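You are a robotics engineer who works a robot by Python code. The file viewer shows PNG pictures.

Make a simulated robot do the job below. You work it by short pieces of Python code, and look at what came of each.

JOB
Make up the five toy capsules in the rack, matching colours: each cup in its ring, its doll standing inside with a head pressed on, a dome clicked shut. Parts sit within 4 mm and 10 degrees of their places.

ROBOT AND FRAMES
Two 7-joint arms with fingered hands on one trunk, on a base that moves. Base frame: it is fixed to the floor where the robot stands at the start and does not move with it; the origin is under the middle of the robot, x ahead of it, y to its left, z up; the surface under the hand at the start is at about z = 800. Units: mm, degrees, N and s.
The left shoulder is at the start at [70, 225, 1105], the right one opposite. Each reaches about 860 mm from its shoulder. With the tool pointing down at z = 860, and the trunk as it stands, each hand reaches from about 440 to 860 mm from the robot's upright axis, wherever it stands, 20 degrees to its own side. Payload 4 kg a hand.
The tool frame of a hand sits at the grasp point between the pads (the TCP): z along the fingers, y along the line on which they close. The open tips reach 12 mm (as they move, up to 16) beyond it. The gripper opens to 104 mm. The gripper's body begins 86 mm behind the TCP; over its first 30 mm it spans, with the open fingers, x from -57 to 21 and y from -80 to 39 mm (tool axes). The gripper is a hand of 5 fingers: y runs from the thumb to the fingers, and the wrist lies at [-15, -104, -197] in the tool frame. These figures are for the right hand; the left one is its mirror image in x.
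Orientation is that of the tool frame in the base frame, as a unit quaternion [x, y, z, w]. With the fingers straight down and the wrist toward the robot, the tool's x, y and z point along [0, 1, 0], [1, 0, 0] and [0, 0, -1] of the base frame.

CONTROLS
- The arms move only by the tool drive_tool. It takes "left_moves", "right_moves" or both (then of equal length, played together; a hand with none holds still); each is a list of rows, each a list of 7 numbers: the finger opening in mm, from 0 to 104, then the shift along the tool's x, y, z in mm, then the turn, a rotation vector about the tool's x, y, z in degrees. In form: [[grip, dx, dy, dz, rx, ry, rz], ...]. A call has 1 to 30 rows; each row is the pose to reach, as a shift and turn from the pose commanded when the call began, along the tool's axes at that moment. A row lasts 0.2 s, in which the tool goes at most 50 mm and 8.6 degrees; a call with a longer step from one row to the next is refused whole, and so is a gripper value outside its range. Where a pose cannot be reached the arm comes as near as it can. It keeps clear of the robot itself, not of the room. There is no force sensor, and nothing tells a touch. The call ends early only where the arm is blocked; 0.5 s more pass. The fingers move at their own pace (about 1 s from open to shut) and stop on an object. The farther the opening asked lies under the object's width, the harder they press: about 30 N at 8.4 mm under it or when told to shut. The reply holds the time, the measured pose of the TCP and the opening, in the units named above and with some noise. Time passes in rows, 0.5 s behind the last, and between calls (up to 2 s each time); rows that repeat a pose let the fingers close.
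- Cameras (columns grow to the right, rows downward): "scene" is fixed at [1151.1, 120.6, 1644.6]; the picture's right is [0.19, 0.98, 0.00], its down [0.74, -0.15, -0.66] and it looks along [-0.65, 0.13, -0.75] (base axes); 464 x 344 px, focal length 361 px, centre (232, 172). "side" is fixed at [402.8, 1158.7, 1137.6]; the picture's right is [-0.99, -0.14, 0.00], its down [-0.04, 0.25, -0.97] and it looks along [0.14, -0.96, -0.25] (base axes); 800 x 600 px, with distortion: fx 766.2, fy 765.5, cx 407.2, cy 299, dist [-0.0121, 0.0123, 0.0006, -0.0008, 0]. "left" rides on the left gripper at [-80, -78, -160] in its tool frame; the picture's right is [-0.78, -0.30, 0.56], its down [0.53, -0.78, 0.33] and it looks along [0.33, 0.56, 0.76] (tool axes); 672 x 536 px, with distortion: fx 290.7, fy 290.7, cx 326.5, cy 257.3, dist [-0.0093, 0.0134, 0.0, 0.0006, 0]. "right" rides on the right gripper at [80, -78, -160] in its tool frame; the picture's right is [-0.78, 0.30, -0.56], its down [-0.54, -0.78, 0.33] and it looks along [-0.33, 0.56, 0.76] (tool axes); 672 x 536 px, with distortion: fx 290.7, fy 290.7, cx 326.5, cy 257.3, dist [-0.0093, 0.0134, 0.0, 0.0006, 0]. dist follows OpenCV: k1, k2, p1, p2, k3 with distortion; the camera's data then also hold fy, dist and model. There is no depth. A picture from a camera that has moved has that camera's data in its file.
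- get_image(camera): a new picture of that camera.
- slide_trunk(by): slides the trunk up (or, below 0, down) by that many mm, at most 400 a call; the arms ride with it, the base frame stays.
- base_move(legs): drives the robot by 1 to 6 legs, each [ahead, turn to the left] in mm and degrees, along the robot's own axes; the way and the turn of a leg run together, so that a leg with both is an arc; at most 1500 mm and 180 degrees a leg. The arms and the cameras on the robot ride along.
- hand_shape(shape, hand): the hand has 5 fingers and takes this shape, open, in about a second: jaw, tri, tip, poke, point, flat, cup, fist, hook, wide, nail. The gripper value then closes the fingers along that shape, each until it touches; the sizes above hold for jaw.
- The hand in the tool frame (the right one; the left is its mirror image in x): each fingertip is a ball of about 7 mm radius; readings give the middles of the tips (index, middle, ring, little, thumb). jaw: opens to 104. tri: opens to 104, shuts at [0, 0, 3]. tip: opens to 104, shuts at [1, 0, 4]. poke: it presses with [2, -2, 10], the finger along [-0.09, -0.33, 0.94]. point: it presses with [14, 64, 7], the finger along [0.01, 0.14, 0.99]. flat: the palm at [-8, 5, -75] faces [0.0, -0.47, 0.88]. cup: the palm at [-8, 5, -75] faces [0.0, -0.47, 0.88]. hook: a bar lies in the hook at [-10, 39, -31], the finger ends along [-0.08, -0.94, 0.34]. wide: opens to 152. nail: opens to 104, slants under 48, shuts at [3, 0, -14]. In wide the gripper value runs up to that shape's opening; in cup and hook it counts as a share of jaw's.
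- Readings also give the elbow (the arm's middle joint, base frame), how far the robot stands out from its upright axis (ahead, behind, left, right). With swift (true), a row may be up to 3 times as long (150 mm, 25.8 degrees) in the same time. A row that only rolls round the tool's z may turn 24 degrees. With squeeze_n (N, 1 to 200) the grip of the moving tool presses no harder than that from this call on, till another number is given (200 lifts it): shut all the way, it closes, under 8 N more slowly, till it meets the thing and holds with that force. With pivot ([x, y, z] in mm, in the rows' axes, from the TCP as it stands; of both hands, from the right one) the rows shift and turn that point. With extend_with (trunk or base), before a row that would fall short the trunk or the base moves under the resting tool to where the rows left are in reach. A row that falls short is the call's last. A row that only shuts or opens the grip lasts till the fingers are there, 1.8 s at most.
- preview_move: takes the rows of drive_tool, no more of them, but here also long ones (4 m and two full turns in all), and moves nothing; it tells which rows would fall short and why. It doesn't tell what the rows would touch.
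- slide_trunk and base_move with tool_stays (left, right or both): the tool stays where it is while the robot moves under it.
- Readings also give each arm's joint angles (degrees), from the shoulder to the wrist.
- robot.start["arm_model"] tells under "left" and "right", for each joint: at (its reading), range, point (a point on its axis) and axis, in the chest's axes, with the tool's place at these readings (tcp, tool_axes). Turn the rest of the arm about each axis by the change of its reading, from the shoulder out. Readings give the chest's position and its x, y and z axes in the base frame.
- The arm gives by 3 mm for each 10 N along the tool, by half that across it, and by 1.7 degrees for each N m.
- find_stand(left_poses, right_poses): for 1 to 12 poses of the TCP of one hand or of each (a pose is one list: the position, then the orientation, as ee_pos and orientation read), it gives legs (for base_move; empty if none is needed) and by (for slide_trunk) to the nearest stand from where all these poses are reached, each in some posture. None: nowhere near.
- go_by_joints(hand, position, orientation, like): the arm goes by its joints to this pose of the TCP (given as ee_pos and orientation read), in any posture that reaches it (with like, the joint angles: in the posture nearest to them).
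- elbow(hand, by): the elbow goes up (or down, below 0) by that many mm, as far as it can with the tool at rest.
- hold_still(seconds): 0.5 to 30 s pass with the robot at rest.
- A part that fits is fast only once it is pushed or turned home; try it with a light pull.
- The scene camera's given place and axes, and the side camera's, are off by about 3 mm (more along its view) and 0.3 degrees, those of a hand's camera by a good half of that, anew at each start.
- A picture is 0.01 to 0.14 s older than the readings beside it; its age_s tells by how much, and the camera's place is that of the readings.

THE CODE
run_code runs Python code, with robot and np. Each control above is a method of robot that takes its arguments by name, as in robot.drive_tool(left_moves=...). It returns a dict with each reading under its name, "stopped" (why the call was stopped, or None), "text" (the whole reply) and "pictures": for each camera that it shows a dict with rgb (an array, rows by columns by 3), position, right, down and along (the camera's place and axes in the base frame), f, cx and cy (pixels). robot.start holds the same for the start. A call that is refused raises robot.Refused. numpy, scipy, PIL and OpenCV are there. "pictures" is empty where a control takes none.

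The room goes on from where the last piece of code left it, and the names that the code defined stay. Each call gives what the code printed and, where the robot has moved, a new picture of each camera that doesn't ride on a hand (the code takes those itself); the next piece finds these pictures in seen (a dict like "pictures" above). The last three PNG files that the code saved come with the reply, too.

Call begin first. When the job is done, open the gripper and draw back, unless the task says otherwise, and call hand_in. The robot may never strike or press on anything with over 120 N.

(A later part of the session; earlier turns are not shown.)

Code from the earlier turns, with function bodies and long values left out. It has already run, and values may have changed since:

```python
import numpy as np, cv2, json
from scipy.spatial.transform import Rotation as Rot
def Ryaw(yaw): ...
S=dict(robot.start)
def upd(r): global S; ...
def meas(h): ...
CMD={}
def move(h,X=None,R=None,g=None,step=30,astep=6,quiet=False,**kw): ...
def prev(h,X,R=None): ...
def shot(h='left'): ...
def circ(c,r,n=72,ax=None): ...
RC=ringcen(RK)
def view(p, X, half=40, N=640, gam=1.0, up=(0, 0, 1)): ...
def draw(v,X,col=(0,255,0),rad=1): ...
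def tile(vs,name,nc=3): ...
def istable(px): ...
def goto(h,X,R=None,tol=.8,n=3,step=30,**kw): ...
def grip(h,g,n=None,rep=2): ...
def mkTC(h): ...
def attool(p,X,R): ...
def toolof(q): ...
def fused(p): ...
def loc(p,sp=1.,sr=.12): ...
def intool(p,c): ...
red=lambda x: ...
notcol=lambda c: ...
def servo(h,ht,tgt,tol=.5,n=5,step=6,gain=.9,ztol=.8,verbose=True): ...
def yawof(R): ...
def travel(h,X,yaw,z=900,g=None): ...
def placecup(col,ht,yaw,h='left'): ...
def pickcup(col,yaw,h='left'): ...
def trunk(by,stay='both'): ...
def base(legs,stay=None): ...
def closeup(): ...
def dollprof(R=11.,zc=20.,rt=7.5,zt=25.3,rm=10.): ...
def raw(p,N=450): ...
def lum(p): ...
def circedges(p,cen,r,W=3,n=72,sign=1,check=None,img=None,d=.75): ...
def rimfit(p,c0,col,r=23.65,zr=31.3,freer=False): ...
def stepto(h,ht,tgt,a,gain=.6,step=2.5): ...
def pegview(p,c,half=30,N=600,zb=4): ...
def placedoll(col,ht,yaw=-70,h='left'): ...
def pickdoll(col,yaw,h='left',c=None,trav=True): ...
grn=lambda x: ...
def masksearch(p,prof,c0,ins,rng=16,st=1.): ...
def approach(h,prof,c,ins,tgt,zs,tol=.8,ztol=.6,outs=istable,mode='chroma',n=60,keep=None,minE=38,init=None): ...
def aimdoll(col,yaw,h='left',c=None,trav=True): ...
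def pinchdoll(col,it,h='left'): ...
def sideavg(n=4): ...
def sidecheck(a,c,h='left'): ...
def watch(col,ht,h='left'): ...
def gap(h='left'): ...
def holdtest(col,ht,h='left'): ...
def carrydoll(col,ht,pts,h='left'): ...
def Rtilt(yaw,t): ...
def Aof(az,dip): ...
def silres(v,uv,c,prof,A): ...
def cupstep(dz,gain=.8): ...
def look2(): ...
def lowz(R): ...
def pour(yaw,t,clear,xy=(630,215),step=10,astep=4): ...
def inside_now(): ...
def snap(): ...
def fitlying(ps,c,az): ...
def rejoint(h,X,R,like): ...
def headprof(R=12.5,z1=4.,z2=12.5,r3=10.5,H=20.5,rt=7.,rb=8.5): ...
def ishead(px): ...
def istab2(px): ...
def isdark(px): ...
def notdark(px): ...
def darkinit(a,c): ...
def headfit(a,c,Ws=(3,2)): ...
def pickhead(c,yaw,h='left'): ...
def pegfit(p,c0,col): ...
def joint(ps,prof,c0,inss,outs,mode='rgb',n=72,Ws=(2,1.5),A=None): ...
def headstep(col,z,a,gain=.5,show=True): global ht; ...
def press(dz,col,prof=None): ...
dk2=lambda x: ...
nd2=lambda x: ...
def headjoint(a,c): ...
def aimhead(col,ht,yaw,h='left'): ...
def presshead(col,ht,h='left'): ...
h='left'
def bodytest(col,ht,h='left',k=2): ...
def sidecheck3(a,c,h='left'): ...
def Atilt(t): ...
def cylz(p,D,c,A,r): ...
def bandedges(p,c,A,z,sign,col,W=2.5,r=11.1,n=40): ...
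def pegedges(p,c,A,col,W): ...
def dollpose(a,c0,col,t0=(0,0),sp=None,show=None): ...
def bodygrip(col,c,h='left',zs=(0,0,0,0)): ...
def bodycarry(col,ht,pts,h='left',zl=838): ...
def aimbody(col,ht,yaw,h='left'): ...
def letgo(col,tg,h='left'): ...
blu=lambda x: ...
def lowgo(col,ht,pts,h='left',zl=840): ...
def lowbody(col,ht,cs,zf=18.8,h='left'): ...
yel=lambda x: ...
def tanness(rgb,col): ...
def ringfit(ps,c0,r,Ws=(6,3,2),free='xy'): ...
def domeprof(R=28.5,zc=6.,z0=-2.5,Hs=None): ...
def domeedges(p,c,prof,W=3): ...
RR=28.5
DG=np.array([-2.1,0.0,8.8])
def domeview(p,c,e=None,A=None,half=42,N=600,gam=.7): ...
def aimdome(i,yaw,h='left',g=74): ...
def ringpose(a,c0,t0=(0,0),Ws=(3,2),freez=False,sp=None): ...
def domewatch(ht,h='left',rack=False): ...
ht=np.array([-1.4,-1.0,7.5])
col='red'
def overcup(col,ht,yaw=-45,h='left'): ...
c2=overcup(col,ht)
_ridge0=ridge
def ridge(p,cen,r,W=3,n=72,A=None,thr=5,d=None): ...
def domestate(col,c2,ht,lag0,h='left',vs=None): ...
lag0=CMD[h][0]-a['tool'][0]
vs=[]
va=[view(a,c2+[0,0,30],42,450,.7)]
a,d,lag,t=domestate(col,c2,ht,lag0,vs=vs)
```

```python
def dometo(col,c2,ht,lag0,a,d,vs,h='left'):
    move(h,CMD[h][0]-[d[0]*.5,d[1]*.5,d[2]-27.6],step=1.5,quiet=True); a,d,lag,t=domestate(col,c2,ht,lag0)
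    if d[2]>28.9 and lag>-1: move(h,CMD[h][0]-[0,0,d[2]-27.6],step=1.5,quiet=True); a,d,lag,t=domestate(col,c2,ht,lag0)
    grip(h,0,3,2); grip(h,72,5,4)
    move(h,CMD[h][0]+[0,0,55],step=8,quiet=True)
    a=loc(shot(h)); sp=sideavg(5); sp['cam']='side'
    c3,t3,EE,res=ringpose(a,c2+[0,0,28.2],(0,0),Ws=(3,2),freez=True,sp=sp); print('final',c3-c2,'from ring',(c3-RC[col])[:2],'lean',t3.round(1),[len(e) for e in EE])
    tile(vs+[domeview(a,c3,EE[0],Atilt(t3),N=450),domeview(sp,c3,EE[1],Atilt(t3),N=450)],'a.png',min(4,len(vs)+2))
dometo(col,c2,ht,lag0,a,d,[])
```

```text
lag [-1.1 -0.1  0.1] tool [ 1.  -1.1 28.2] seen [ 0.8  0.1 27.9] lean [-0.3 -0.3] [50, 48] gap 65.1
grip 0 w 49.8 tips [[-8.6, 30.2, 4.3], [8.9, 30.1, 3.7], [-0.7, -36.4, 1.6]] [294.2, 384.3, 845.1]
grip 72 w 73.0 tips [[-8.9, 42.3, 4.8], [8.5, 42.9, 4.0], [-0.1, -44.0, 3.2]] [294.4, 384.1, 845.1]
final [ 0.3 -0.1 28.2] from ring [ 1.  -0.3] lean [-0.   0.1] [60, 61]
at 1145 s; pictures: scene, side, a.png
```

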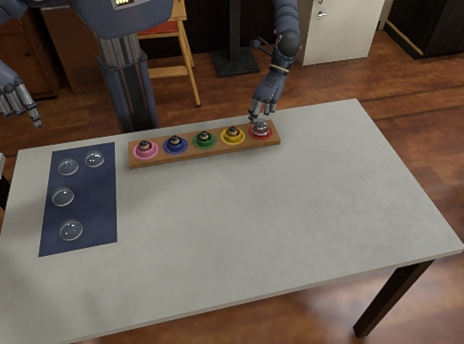

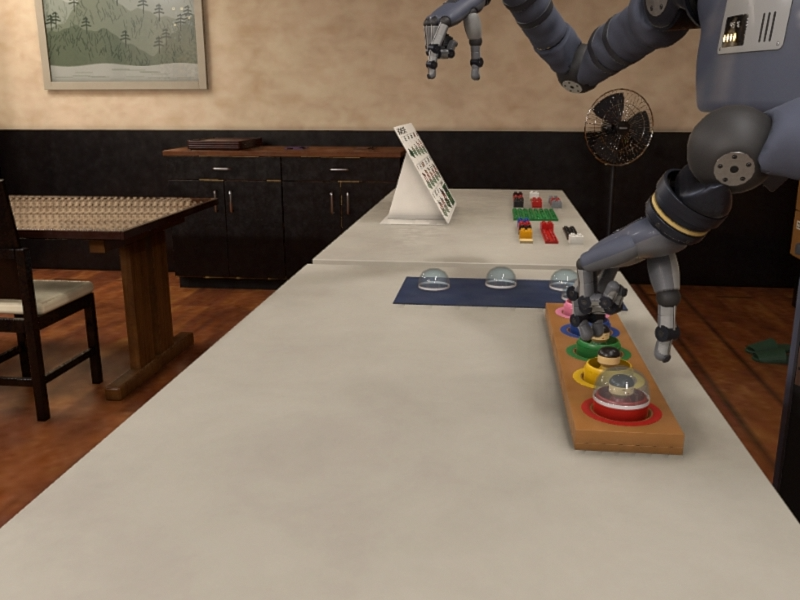

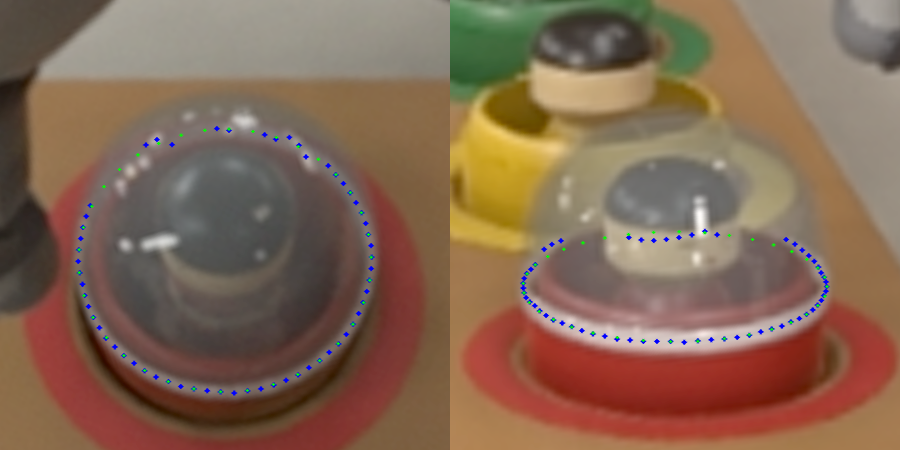

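```python
def getdome(i,yaw,h='left'):
    c,it=aimdome(i,yaw)
    assert np.linalg.norm((it-DG)[:2])<2 and it[2]<10.3
    move(h,CMD[h][0]-[0,0,min(1.2,max(.3,it[2]-8.2))],step=1.5,quiet=True)
    grip(h,62,5,3); grip(h,0,5,4); assert 62<gap(h)<71
    move(h,CMD[h][0]+[0,0,6],step=2,quiet=True); upd(robot.hold_still(seconds=1.))
    def m(ht):
        a=fused(shot(h)); X,R=a['tool']; c,t,EE,res=ringpose(a,X+R@ht); c2,t2,EE,r2=ringpose(a,c,t,Ws=(2,),freez=True); f=intool(a,c2)
        print('   free',f,t2.round(1),len(EE[0]),round(r2,2),'gap %.1f'%gap(h)); return a,f,t2,EE[0]
    a,f1,t,e=m(np.array([-1.5,-.8,8.]))
    upd(robot.drive_tool(left_moves=[[0,10,0,0,0,0,0],[0,0,0,0,0,0,0],[0,0,-10,0,0,0,0],[0,0,0,0,0,0,0]]*2)); upd(robot.hold_still(seconds=5))
    a,f2,t,e=m(f1); assert np.linalg.norm(f2-f1)<1.8 and np.linalg.norm(t)<4
    z=(f1[2]+f2[2])/2+.5; cam=np.array([-80,-78,-160.]); ht=cam+(f2-cam)*(z-cam[2])/(f2[2]-cam[2]); X,R=a['tool']
    tile([domeview(a,X+R@ht,e,Atilt(t),N=600),domeview(sideavg(4),X+R@ht,None,Atilt(t),N=600)],'b.png',2); print('ht',ht); return ht
DG=np.array([-1.8,0.,9.0])
travel(h,np.array([430,330]),-20,925,g=74)
base([[0,-46]])
ht=getdome(0,-28)
```

```text
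[1.7, 1.0, -21.8] [1.1, 0.2, 1299.4]
left [539.1 -81.2 926.1] -66.34470067423918
right [ 231.  -501.8 1179.5] -1.7827481356165844
   [ 297.3 -156.9  807. ] [ 4.   1.2 57.2] 0.11 68
   [ 296.7 -157.8  807. ] [-2.2  0.  28.5] 0.11 69
   [ 296.8 -157.5  807. ] [-0.6  0.4 14.6] 0.14 67
   [ 297.4 -157.1  807. ] [-1.8  0.7  9.6] 0.16 66
lag [ 2.   1.  -1.8]
grip 62 w 62.0 tips [[-8.4, 38.0, 3.9], [8.7, 38.5, 4.3], [-0.1, -38.4, 3.3]] [297.6, -155.1, 817.4]
grip 0 w 51.1 tips [[-9.0, 31.4, 4.1], [8.6, 32.5, 3.7], [0.1, -34.0, 3.4]] [297.6, -155.0, 817.3]
   free [-1.8 -0.4  9. ] [-0.9 -1.2] 50 0.12 gap 65.4
   free [-1.9 -0.3  9. ] [0.1 0.4] 57 0.11 gap 65.4
ht [-1.7 -0.1  9.5]
at 1169 s; pictures: scene, side, a.png, b.png
```

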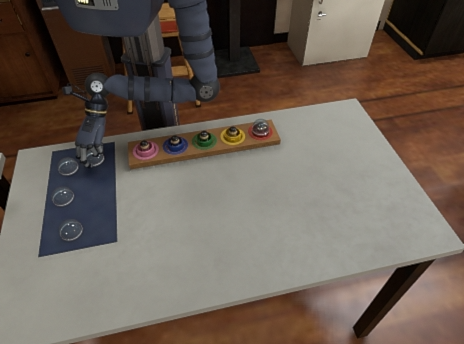

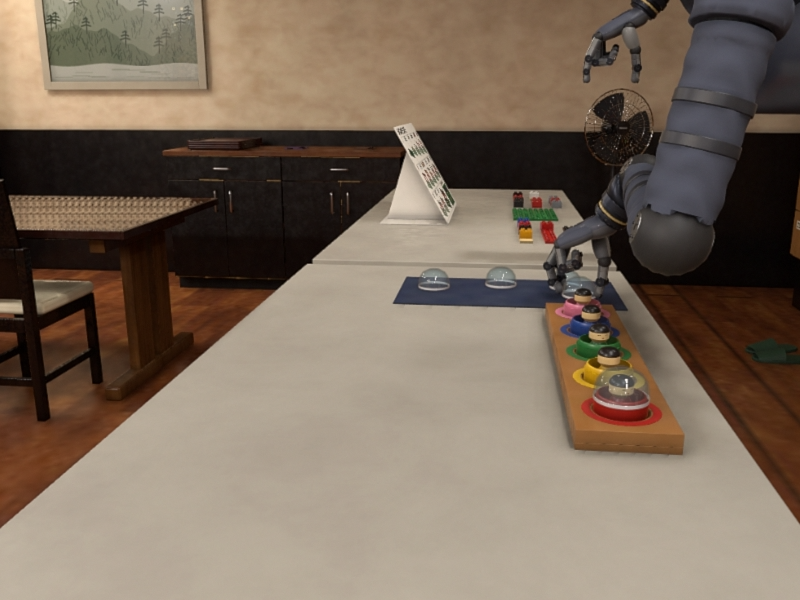

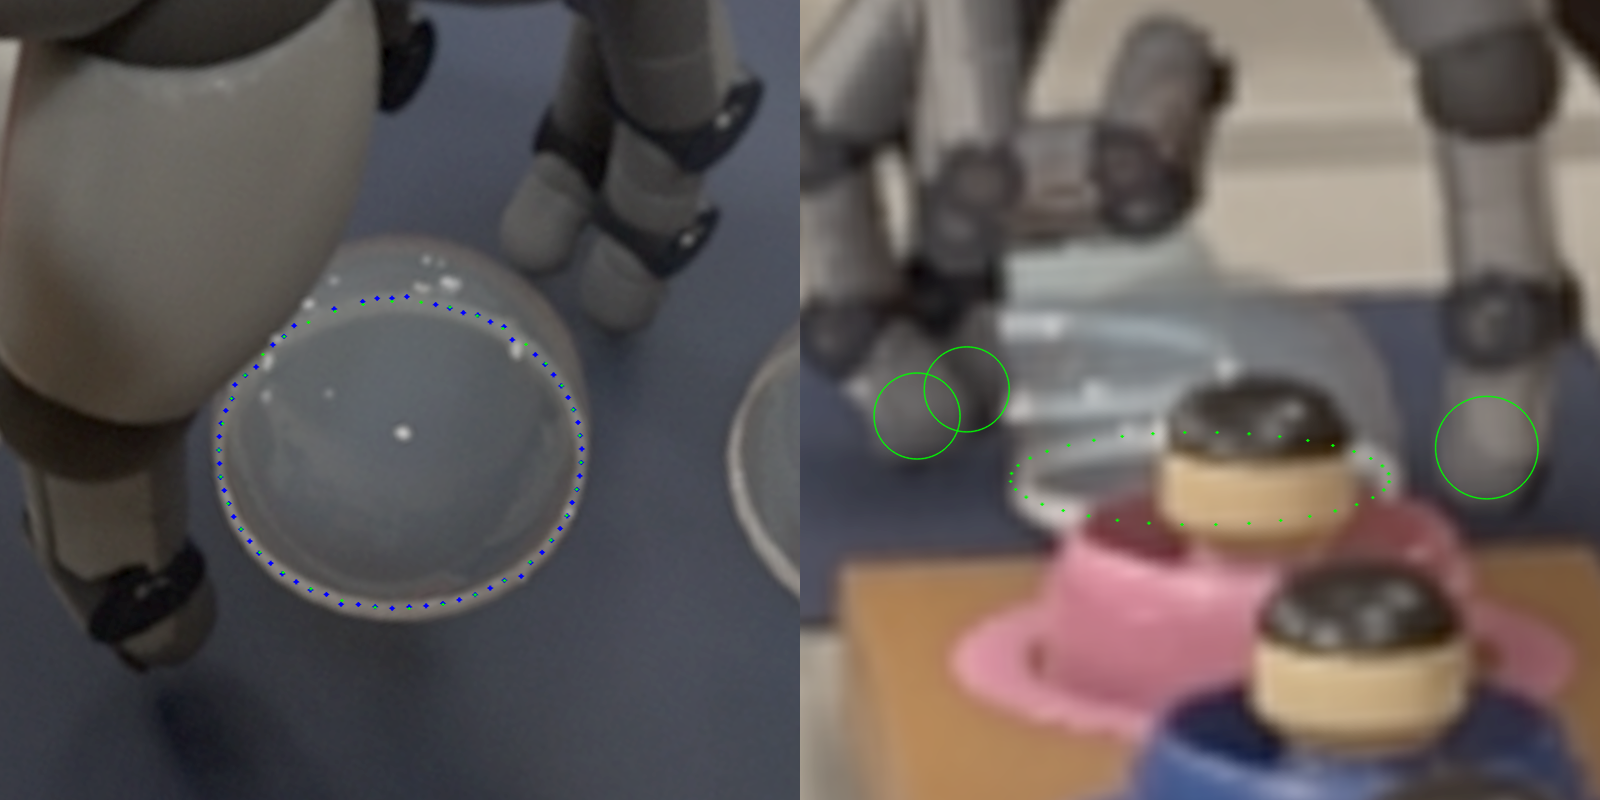

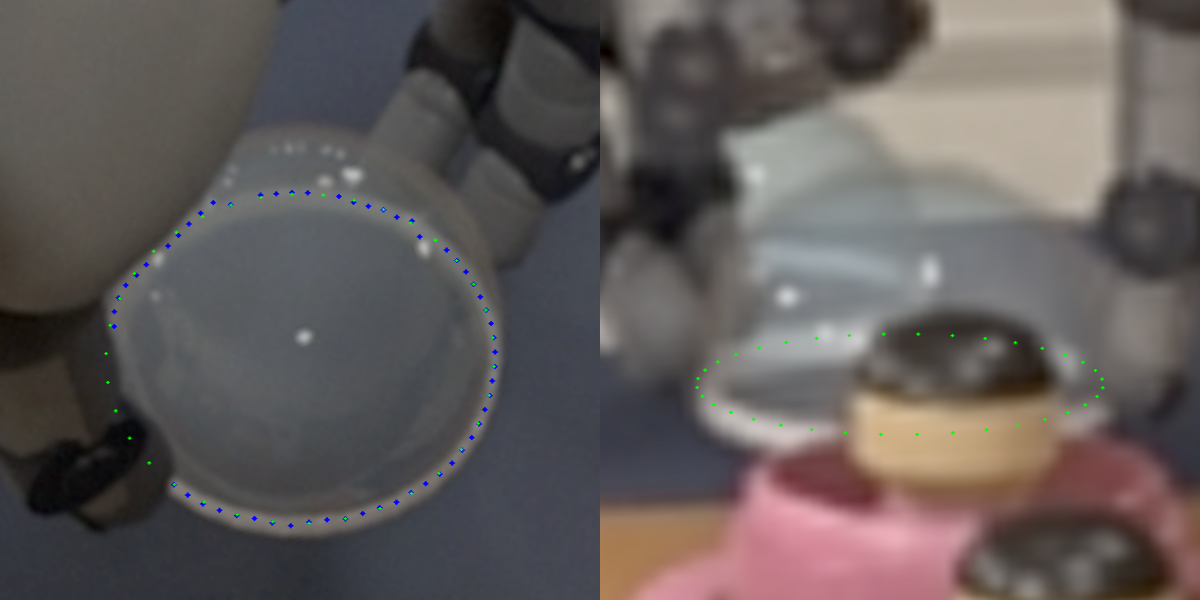

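```python
print(np.round(S['left_joint angles']),S['left_elbow'])
col='pink'
move(h,np.r_[CMD[h][0][:2],850],step=6,quiet=True); domewatch(ht)
prev(h,[303,6,900],Ryaw(-50))
c2=overcup(col,ht,-50)
print(np.round(S['left_joint angles']),S['left_elbow'])
```

```text
[  9.  14. -68. 111. -19. -84.  64.] [223.1, 217.6, 979.3]
   in tool [-1.7 -0.   9.5] lean [-0.2  0.2] | free [-1.9 -0.3  9. ] [0.1 0.4] 0.1 57 gap 65.4
every row is in reach
left fingertips at the last pose, as now bent (base frame): [[316.0, -25.0, 898.0], [330.0, -14.0, 898.0], [318.0, 27.0, 964.0], [327.0, 34.0, 970.0], [280.0, 31.0, 899.0]]
cup [-0.  -0.1  0. ] 68 0.07005596296667621
  servo 0 err [28.8 -3.2  9.5] corr [-0.6  0.1  0.3]
  servo 1 err [ 1.9 -0.7  1.2] corr [ 0.1  0.4 -0.2]
  servo 2 err [ 1.5  0.1 -0. ] corr [0.3 0.2 0.7]
  servo 0 err [ 1.5  0.1 32. ] corr [0.2 0.2 0.7]
  servo 1 err [-0.3 -1.1  0.2] corr [0.8 0.4 0.4]
  servo 2 err [-0.3 -0.2 -0.8] corr [-1.2  0.6  0.3]
in tool [-1.8 -0.1  9.5] [0.5 0.9] 48 0.1
[  0.  52. -60. 136.  -4. -62.  50.] [252.9, 408.4, 1081.6]
at 1178 s; pictures: scene, side, a.png
```

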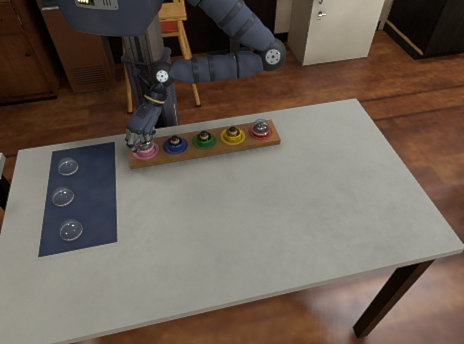

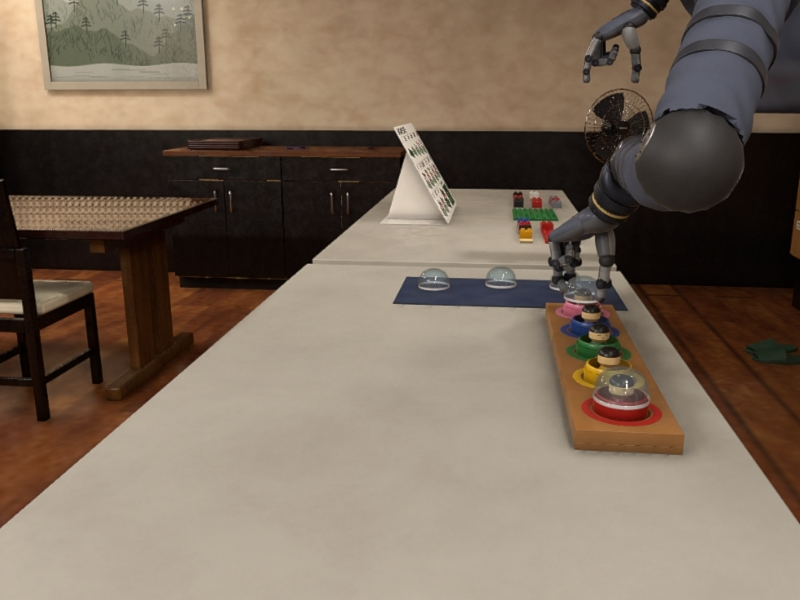

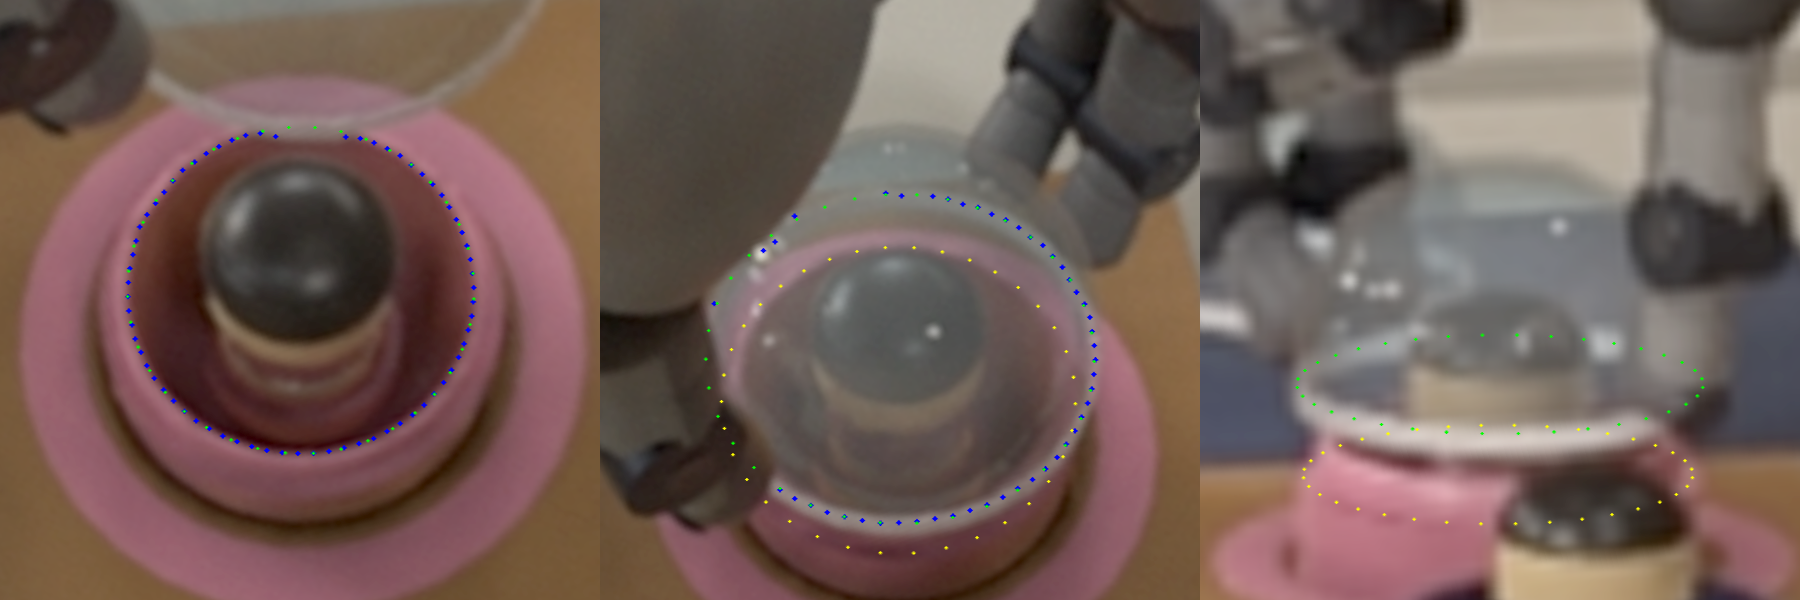

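```python
def pressdome(col,c2,ht,h='left'):
    a=servo(h,ht,c2+[0,0,35],tol=.5,ztol=.7,n=6,gain=.7,verbose=False); lag0=CMD[h][0]-a['tool'][0]; vs=[]
    a,d,lag,t=domestate(col,c2,ht,lag0); assert np.linalg.norm(d[:2])<1.4
    for i in range(7):
        X,Rm=a['tool']; e=X+Rm@ht-c2
        move(h,CMD[h][0]-[e[0]*.4,e[1]*.4,1.5],step=1,quiet=True); a,d,lag,t=domestate(col,c2,ht,lag0)
        if lag<-1.2 and i>1: break
    X,Rm=a['tool']; zt=(X+Rm@ht-c2)[2]
    if zt>30.3 or np.linalg.norm(t)>3.5:
        domestate(col,c2,ht,lag0,vs=vs); tile(vs+[view(a,c2+[0,0,30],42,450,.7)],'a.png',2); raise RuntimeError('not down')
    grip(h,0,20,3)
    for i in range(8):
        move(h,CMD[h][0]-[0,0,1.5],step=.75,quiet=True); a,d,lag,t=domestate(col,c2,ht,lag0)
        if lag<-7: break
    move(h,CMD[h][0]+[0,0,-lag-.5],step=1.5,quiet=True); grip(h,0,8,2); a,d,lag,t=domestate(col,c2,ht,lag0,vs=vs); va=[view(a,c2+[0,0,30],42,450,.7)]
    move(h,CMD[h][0]+[0,0,-lag+4.5],step=1.5,quiet=True); a,d,lag,t=domestate(col,c2,ht,lag0,vs=vs); va.append(view(a,c2+[0,0,30],42,450,.7))
    tile(vs+va,'a.png',4); return a,d,lag0
a,d,lag0=pressdome(col,c2,ht)
```

```text
lag [0. 0. 0.] tool [ 0.1  0.3 34.9] seen [ 0.9 -0.  33.4] lean [-0.8  0.5] [51, 60] gap 65.4
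  lag [-0.1  0.   0.3] tool [ 0.2  0.2 33.1] seen [ 0.8 -0.  32. ] lean [-0.9  0.4] [52, 55] gap 65.4
  lag [0.  1.  0.7] tool [-0.  -0.9 31.2] seen [ 0.3 -1.  30.5] lean [0.  1.3] [49, 51] gap 65.4
  lag [-0.2 -0.3  0.8] tool [ 0.2  0.7 29.6] seen [-0.2  0.7 29.6] lean [2.1 2.8] [52, 40] gap 65.4
  lag [-0.4 -0.5  0.2] tool [ 0.3  0.6 28.7] seen [ 0.2  0.6 28.5] lean [0.7 2. ] [53, 39] gap 65.4
  lag [ 0.5  0.4 -0.5] tool [-0.7 -0.5 27.9] seen [-0.2 -0.4 27.8] lean [-0.1  0.6] [55, 41] gap 65.4
  lag [ 0.9  0.7 -1.9] tool [-0.8 -0.5 27.8] seen [-0.1 -0.7 27.4] lean [-0.7 -0.4] [54, 38] gap 66.4
grip 0 w 46.5 tips [[-8.9, 30.3, 3.8], [8.3, 31.9, 3.6], [-1.1, -33.5, 2.5]] [304.2, 7.1, 846.7]
  lag [ 0.8  0.6 -2.6] tool [-0.7 -0.5 27. ] seen [-0.5 -0.3 27.7] lean [-0.   0.2] [54, 35] gap 63.6
  lag [ 0.8  0.8 -3.7] tool [-0.7 -0.8 26.6] seen [-0.4 -0.4 27.7] lean [-0.1  0.4] [56, 36] gap 63.6
  lag [ 0.7  1.1 -4.9] tool [-0.6 -1.1 26.3] seen [-0.4 -0.4 27.7] lean [-0.   0.4] [54, 34] gap 63.8
  lag [ 0.8  1.3 -6.3] tool [-0.7 -1.2 26.2] seen [-0.5 -0.5 27.7] lean [-0.2  0.3] [56, 35] gap 63.8
  lag [ 0.7  2.  -7.3] tool [-0.6 -1.8 25.7] seen [-0.5 -0.8 27.6] lean [0.  0.1] [56, 35] gap 63.9
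grip 0 w 48.1 tips [[-8.2, 31.0, 3.9], [8.7, 32.1, 3.5], [-0.5, -33.8, 2.6]] [304.3, 7.3, 846.8]
  lag [ 0.6  1.1 -2.1] tool [-0.6 -0.9 27.3] seen [-1.2 -0.4 28.9] lean [2.6 2. ] [57, 35] gap 64.8
  lag [-0.3 -0.8  0.6] tool [ 0.4  1.  31.3] seen [ 1.   1.1 30.3] lean [-0.4  0.2] [54, 43] gap 65.8
at 1192 s; pictures: scene, side, a.png
```

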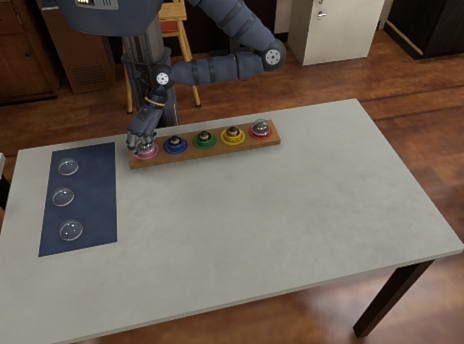

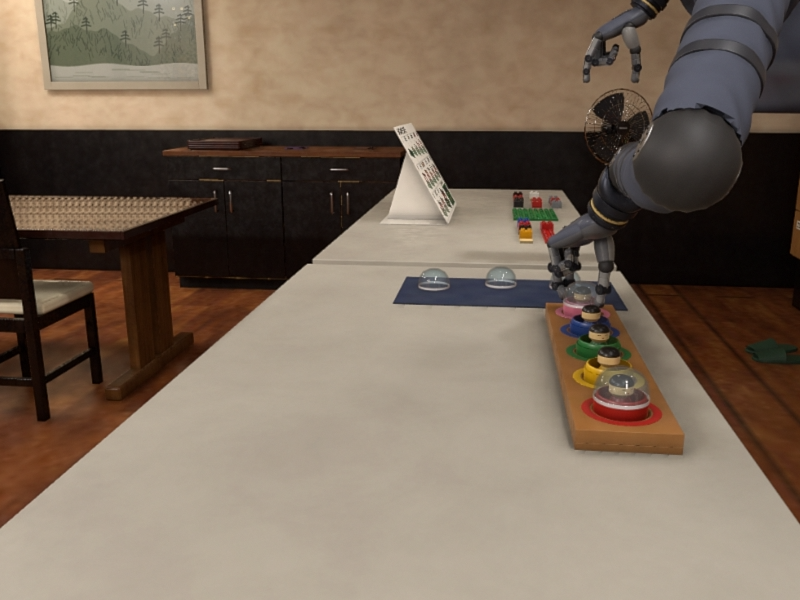

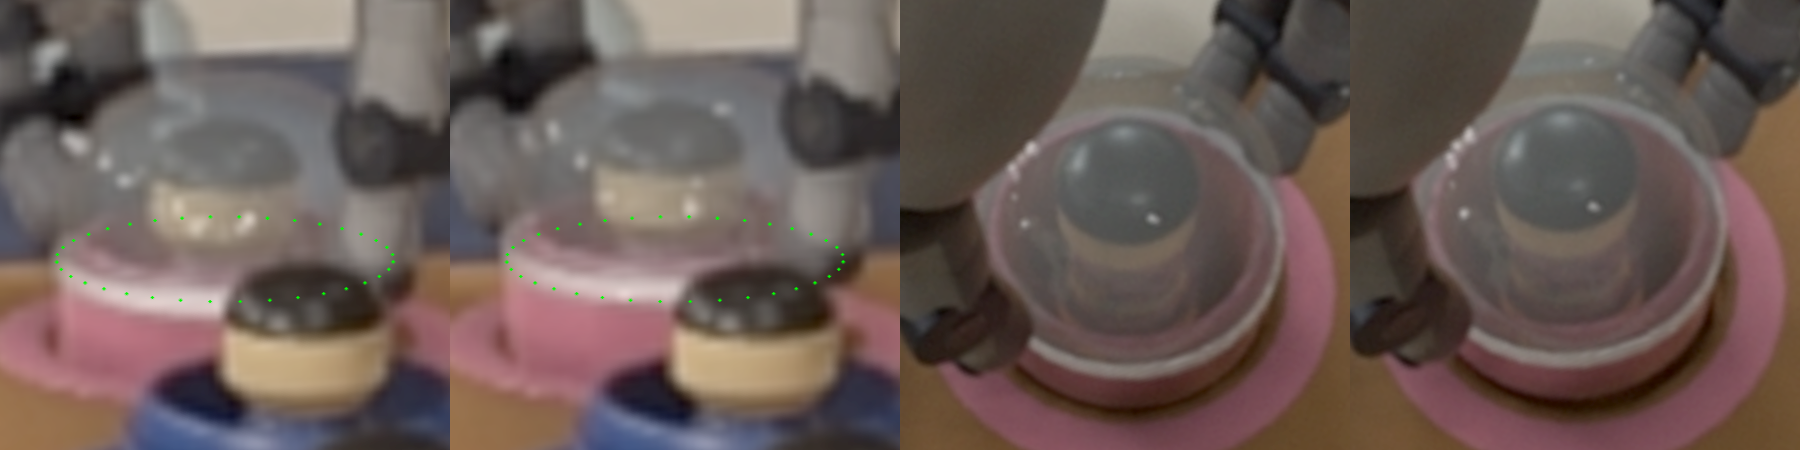

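```python
d[2]+=.5
dometo(col,c2,ht,lag0,a,d,[])
import shutil; shutil.copy('a.png','c.png')
move(h,np.r_[CMD[h][0][:2],915],step=10,quiet=True)
ht=getdome(1,-50)
print(np.round(S['left_joint angles']),S['left_elbow'])
```

```text
lag [-0.2  0.3  0.2] tool [-0.2 -0.6 28.4] seen [-0.8  0.1 29.6] lean [2.3 2.8] [56, 41] gap 65.9
  lag [-0.2  0.1 -1. ] tool [-0.2 -0.5 27.6] seen [ 0.2 -0.1 27.6] lean [-0.4 -0.3] [56, 41] gap 65.9
grip 0 w 49.8 tips [[-10.0, 32.0, 4.0], [9.1, 31.8, 6.2], [-0.1, -35.5, 3.6]] [306.1, 5.5, 847.1]
grip 72 w 71.7 tips [[-8.7, 43.2, 3.7], [8.7, 43.2, 4.3], [-0.3, -43.8, 3.6]] [304.7, 6.7, 845.1]
final [-0.2 -0.  28.4] from ring [0.7 0.3] lean [-0.5  1.8] [53, 54]
   [ 314.3 -235.   807. ] [ 3.9 -1.  46.9] 0.14 68
   [ 314.7 -235.5  807. ] [-2.3  1.5 29.8] 0.13 70
   [ 314.4 -236.5  807. ] [-2.3 -0.9 14.8] 0.12 70
   [ 315.1 -235.5  807. ] [-0.6 -0.8  9.9] 0.18 68
   [ 315.3 -236.2  807. ] [-1.3 -0.3  9.6] 0.15 70
   [ 314.8 -235.3  807. ] [-2.1 -0.   9.2] 0.11 69
lag [0.3 1.8 6.2]
grip 62 w 62.4 tips [[-8.7, 38.3, 4.4], [9.2, 39.1, 3.7], [0.7, -38.9, 3.1]] [316.5, -233.5, 816.1]
grip 0 w 51.2 tips [[-8.7, 32.2, 2.8], [7.7, 30.4, 3.7], [0.3, -34.8, 2.5]] [316.4, -233.5, 815.8]
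   free [-2.1 -1.2  7.1] [-0.1 -0.4] 56 0.12 gap 67.0
   free [-2.1 -1.4  7.4] [1.  0.1] 55 0.16 gap 66.2
ht [-2.  -1.3  7.7]
[ 19.   8. -68.  99.  -4. -71.  45.] [266.0, 165.7, 991.4]
at 1217 s; pictures: scene, side, c.png, a.png, b.png
```

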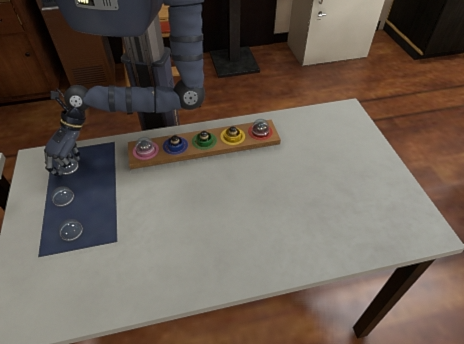

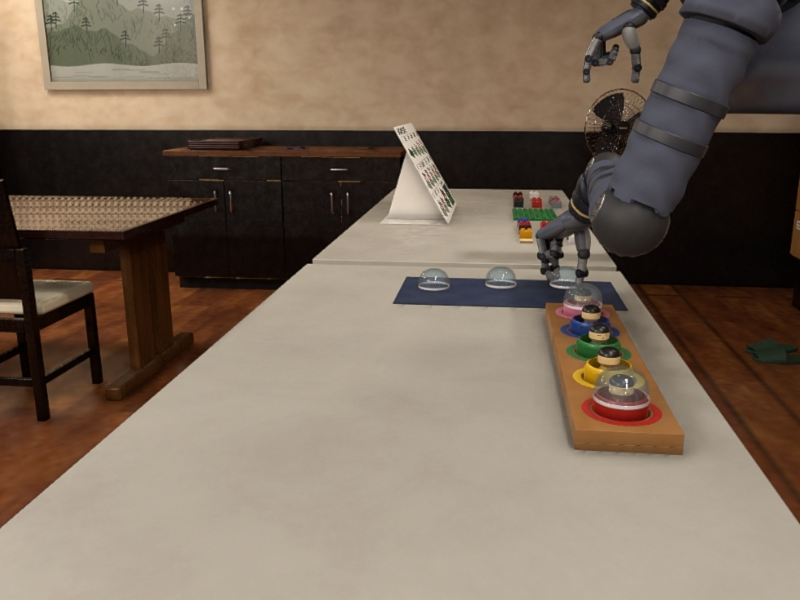

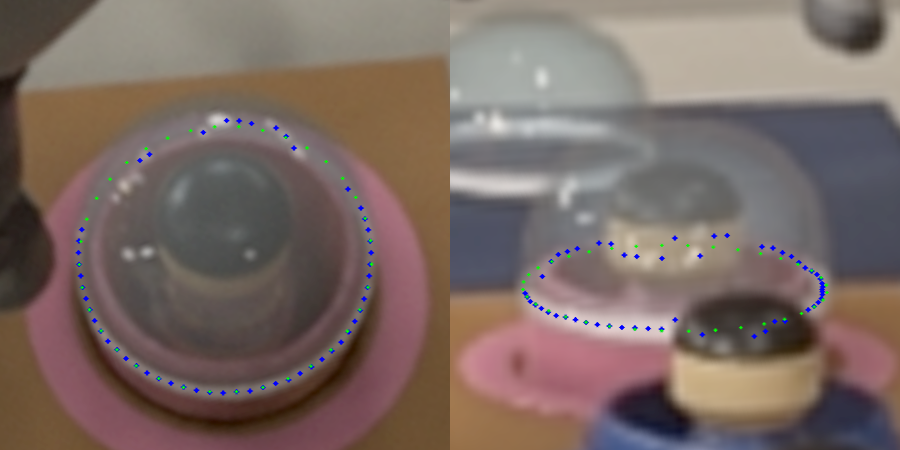

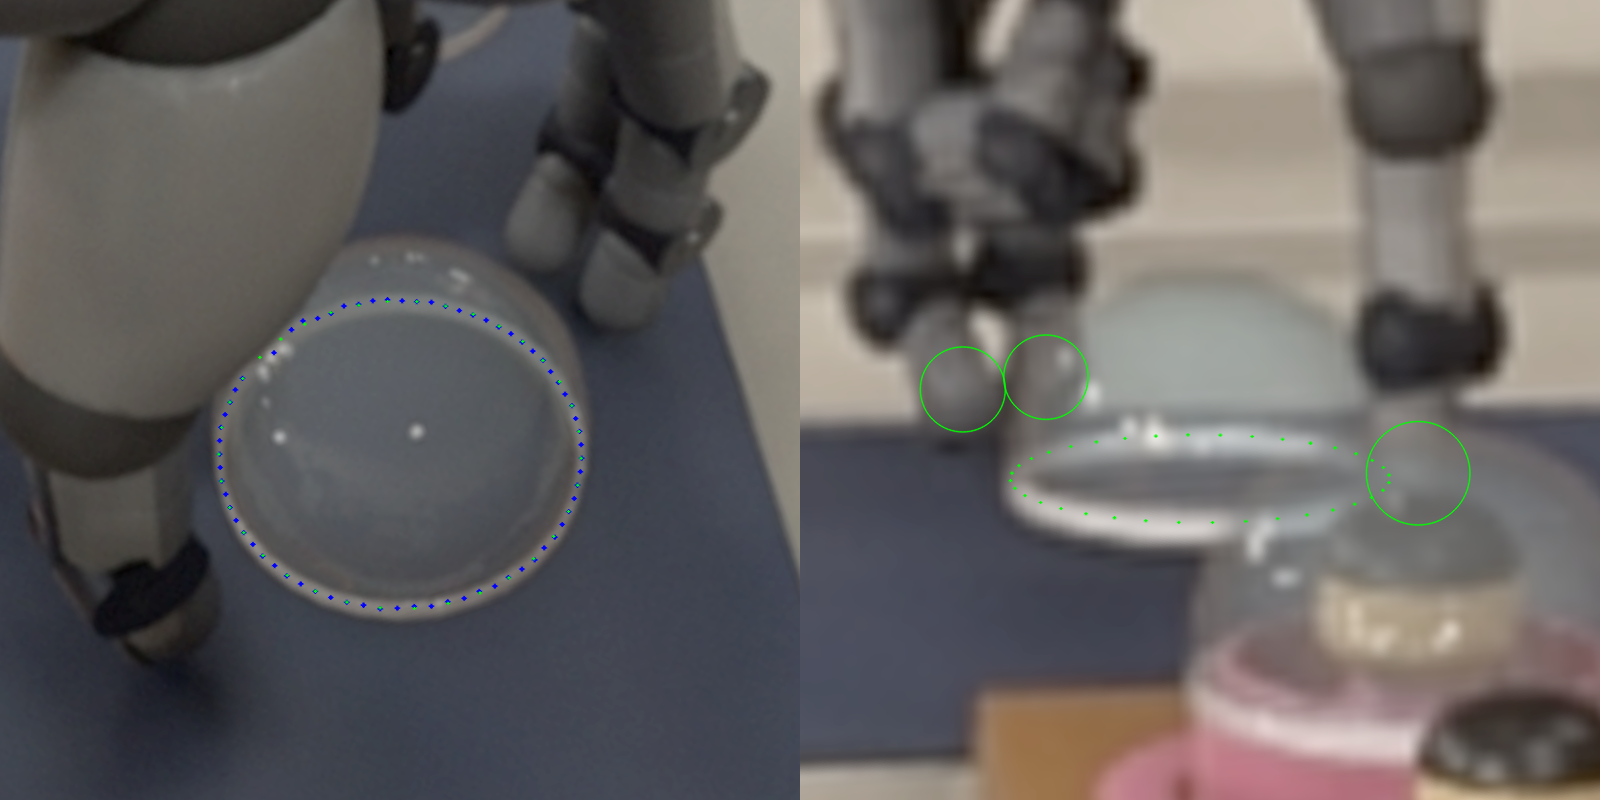

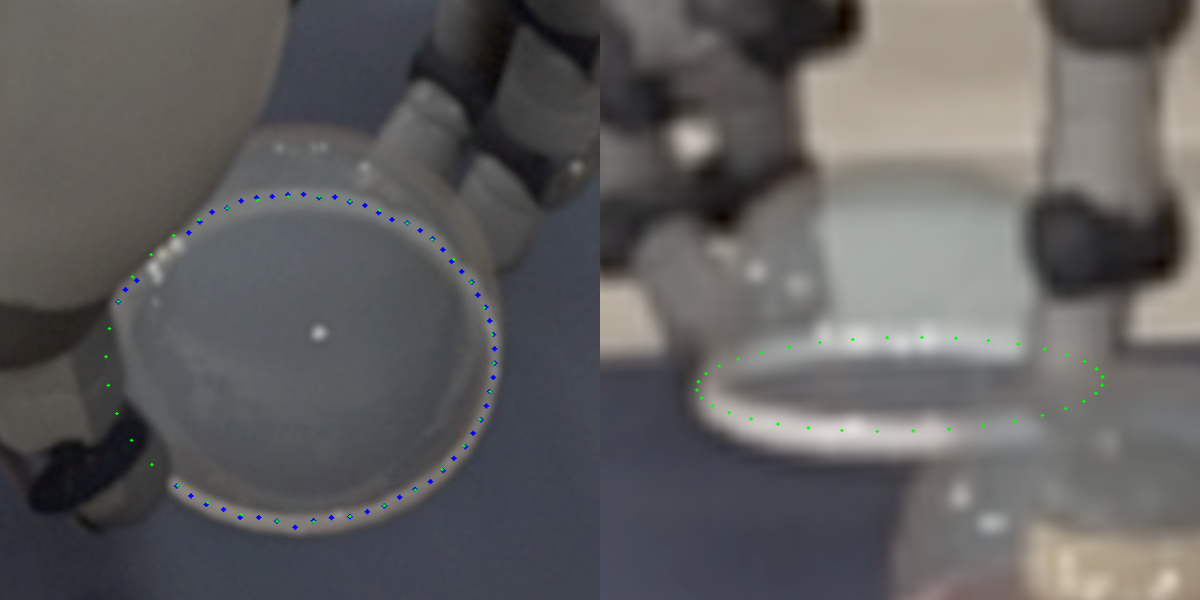

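```python
def resync(h='left'):
    upd(robot.hold_still(seconds=.5)); X,R=meas(h); print('resync',CMD[h][0]-X,Rot.from_matrix(R@CMD[h][1].T).as_rotvec(degrees=True).round(2)); CMD[h]=(X,CMD[h][1])
resync()
col='blue'
move(h,np.r_[CMD[h][0][:2],862],step=8,quiet=True)
move(h,[440,-70,862],Ryaw(-62),step=15,astep=4,quiet=True)
base([[0,22]]); assert 62<gap()<71
c2=overcup(col,ht,-48)
print(np.round(S['left_joint angles']),S['left_elbow'])
```

```text
resync [0.3 1.5 8. ] [-0.4  0.7  0.2]
[-1.9, -1.8, 0.5] [0.8, -1.0, 1299.4]
left [433.  102.7 860.9] -39.32828449831751
right [ 403.7 -377.5 1180.4] 20.52329891052961
cup [-0.   0.3  0. ] 54 0.1018765755162088
  servo 0 err [28.2 -4.   9.4] corr [-0.1 -0.6  1. ]
  servo 1 err [ 2.6 -1.2  0.1] corr [0.  0.3 0.5]
  servo 2 err [-0.1  0.2  0.1] corr [-1.2 -0.7 -0.2]
  servo 0 err [-0.1  0.2 32.1] corr [-1.1 -0.7 -0.1]
  servo 1 err [-0.4  0.  -0.3] corr [-0.8 -0.3 -0.1]
in tool [-1.6 -1.2  7.7] [ 1.6 -0.1] 49 0.13
[ 11.  52. -62. 131.  18. -53.  25.] [116.7, 471.4, 1083.6]
at 1230 s; pictures: scene, side, a.png
```

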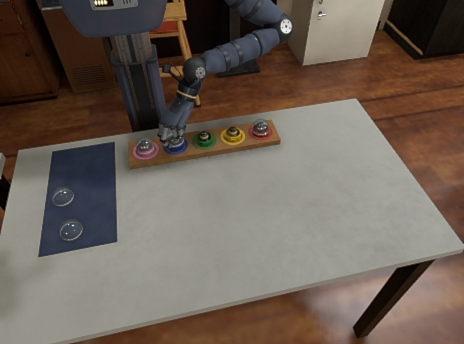

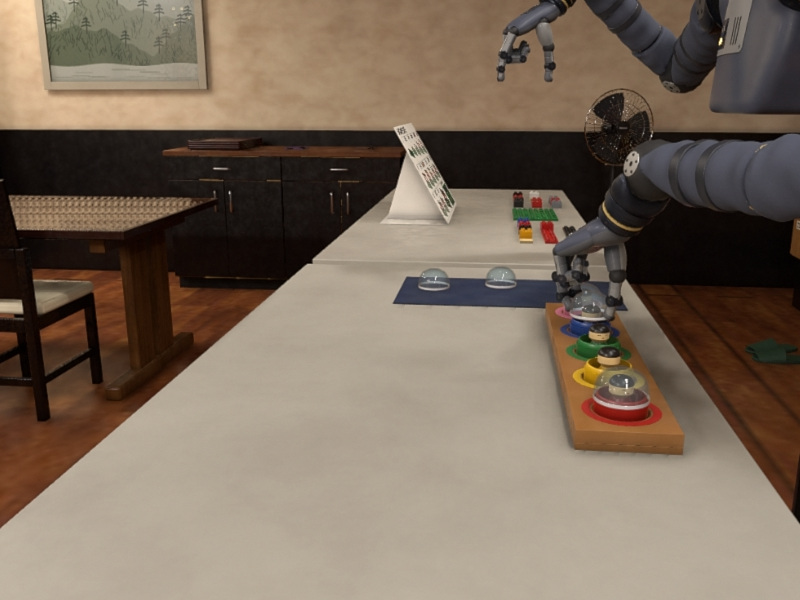

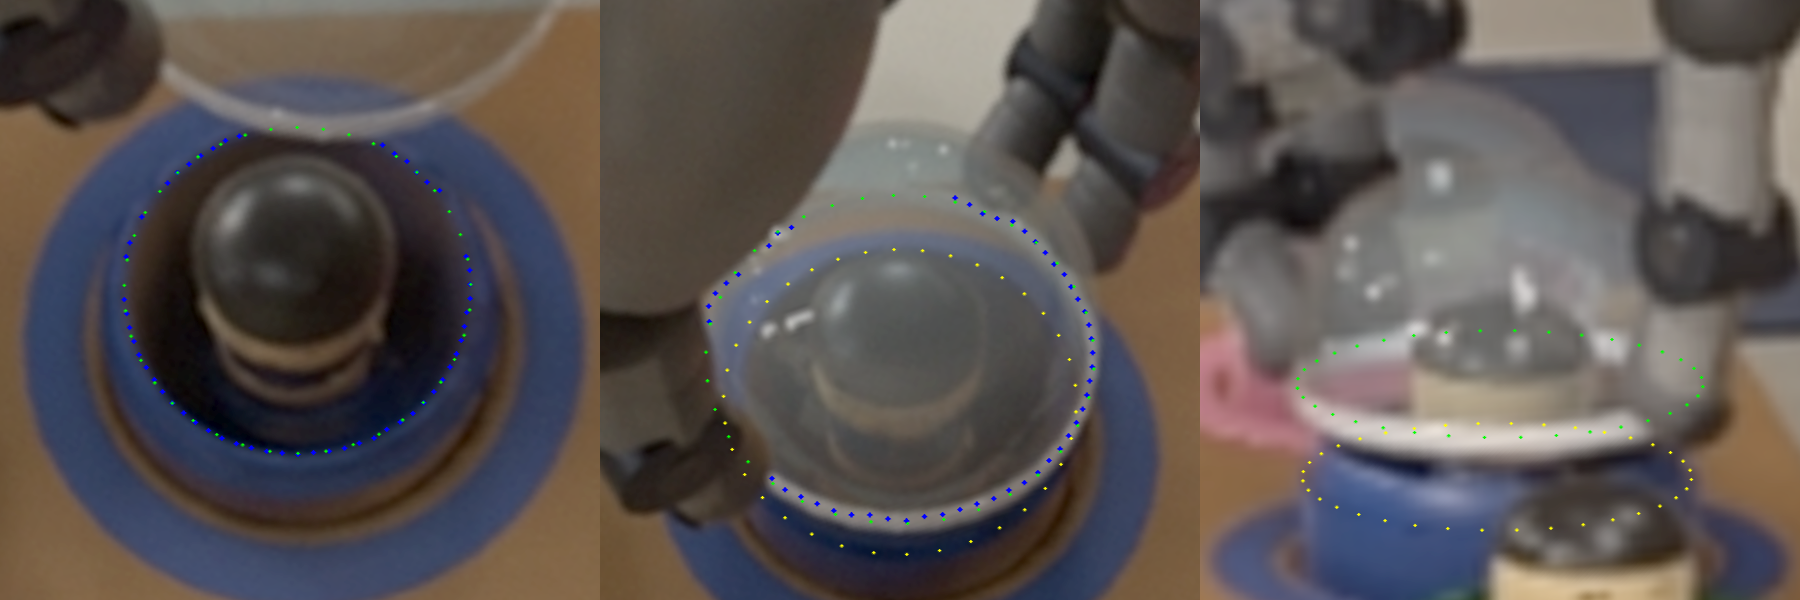

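```python
ht=np.array([-1.6,-1.1,7.9])
a,d,lag0=pressdome(col,c2,ht)
```

```text
lag [ 0. -0. -0.] tool [ 0.2  0.4 35.7] seen [ 1.2  0.2 34.5] lean [-1.1 -1.6] [53, 55] gap 67.8
  lag [-1.4 -0.8 -0.8] tool [ 1.6  1.  34.9] seen [ 2.7  0.8 33.6] lean [-1.3 -1.8] [53, 59] gap 67.8
  lag [ 0.   0.5 -1. ] tool [-0.5 -0.7 33.7] seen [ 0.6 -0.8 32.4] lean [-1.7 -1.8] [57, 61] gap 67.8
  lag [-0.3  0.8 -1.3] tool [ 0.1 -0.8 32.5] seen [-0.2 -0.8 32. ] lean [0.7 0.2] [57, 59] gap 66.2
  lag [-0.3  0.8 -1.4] tool [ 0.  -0.8 32.6] seen [-0.1 -0.8 32. ] lean [0.3 0.3] [58, 61] gap 66.2
Traceback (most recent call last):
  File "code146", line 2, in <module>
    a,d,lag0=pressdome(col,c2,ht)
             ~~~~~~~~~^^^^^^^^^^^
  File "code143", line 10, in pressdome
    domestate(col,c2,ht,lag0,vs=vs); tile(vs+[view(a,c2+[0,0,30],42,450,.7)],'a.png',2); raise RuntimeError('not down')
                                                                                         ^^^^^^^^^^^^^^^^^^^^^^^^^^^^^^
RuntimeError: not down
at 1233 s; pictures: scene, side, a.png
```

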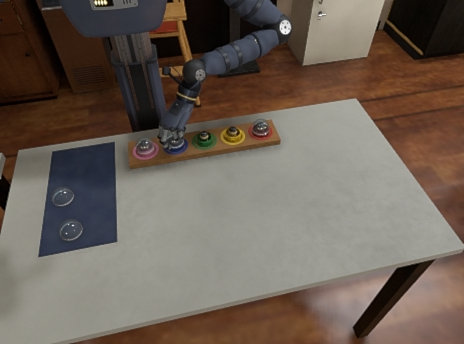

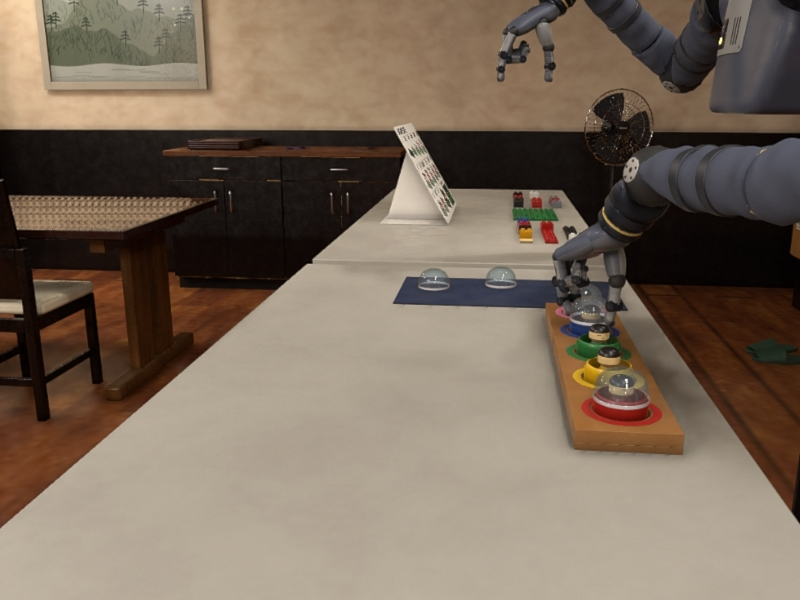

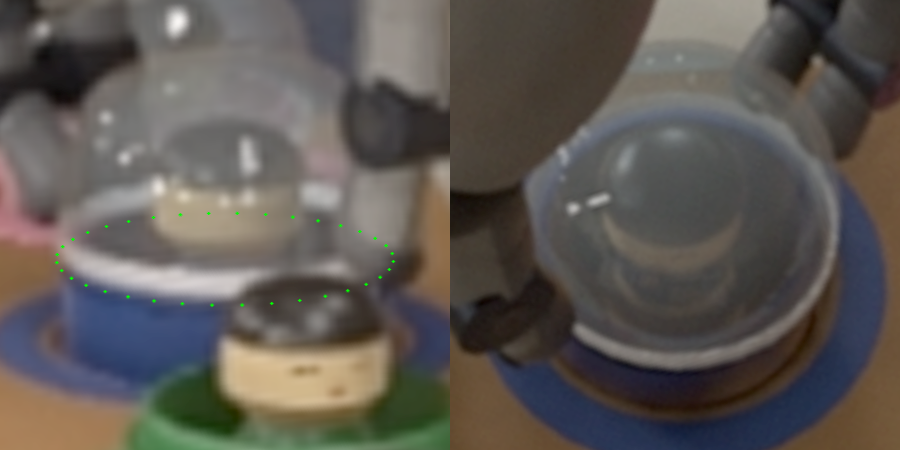

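```python
a=loc(shot(h)); lag0=CMD[h][0]-a['tool'][0]+[0,0,.5]; vs=[]
for i in range(6):
    X,Rm=a['tool']; e=X+Rm@ht-c2
    move(h,CMD[h][0]-[e[0]*.6,e[1]*.6,1.3],step=1,quiet=True); a,d,lag,t=domestate(col,c2,ht,lag0,vs=vs)
    if lag<-3 or (lag<-1.2 and d[2]<28.6): break
tile(vs,'a.png',3)
```

```text
lag [-0.4 -1.   0.1] tool [ 0.4  0.7 30.7] seen [-0.2  0.7 30.9] lean [1.  1.5] [56, 50] gap 66.2
  lag [-0.8 -1.4  0. ] tool [ 0.5  0.7 29.4] seen [-0.5  0.7 29.9] lean [2.3 2.4] [55, 47] gap 66.2
  lag [-1.  -0.8  0. ] tool [ 0.5 -0.3 28.2] seen [ 1.  -0.4 26.9] lean [-2.  -1.1] [56, 44] gap 66.2
  lag [-0.7 -0.4 -1.2] tool [-0.2 -0.5 28.1] seen [ 0.4 -0.7 26.9] lean [-2.1 -0.6] [57, 49] gap 66.2
  lag [-0.4 -0.3 -2.1] tool [-0.3 -0.3 27.6] seen [ 0.2 -0.7 27.1] lean [-1.2 -0.7] [57, 42] gap 66.2
at 1236 s; pictures: scene, side, a.png
```

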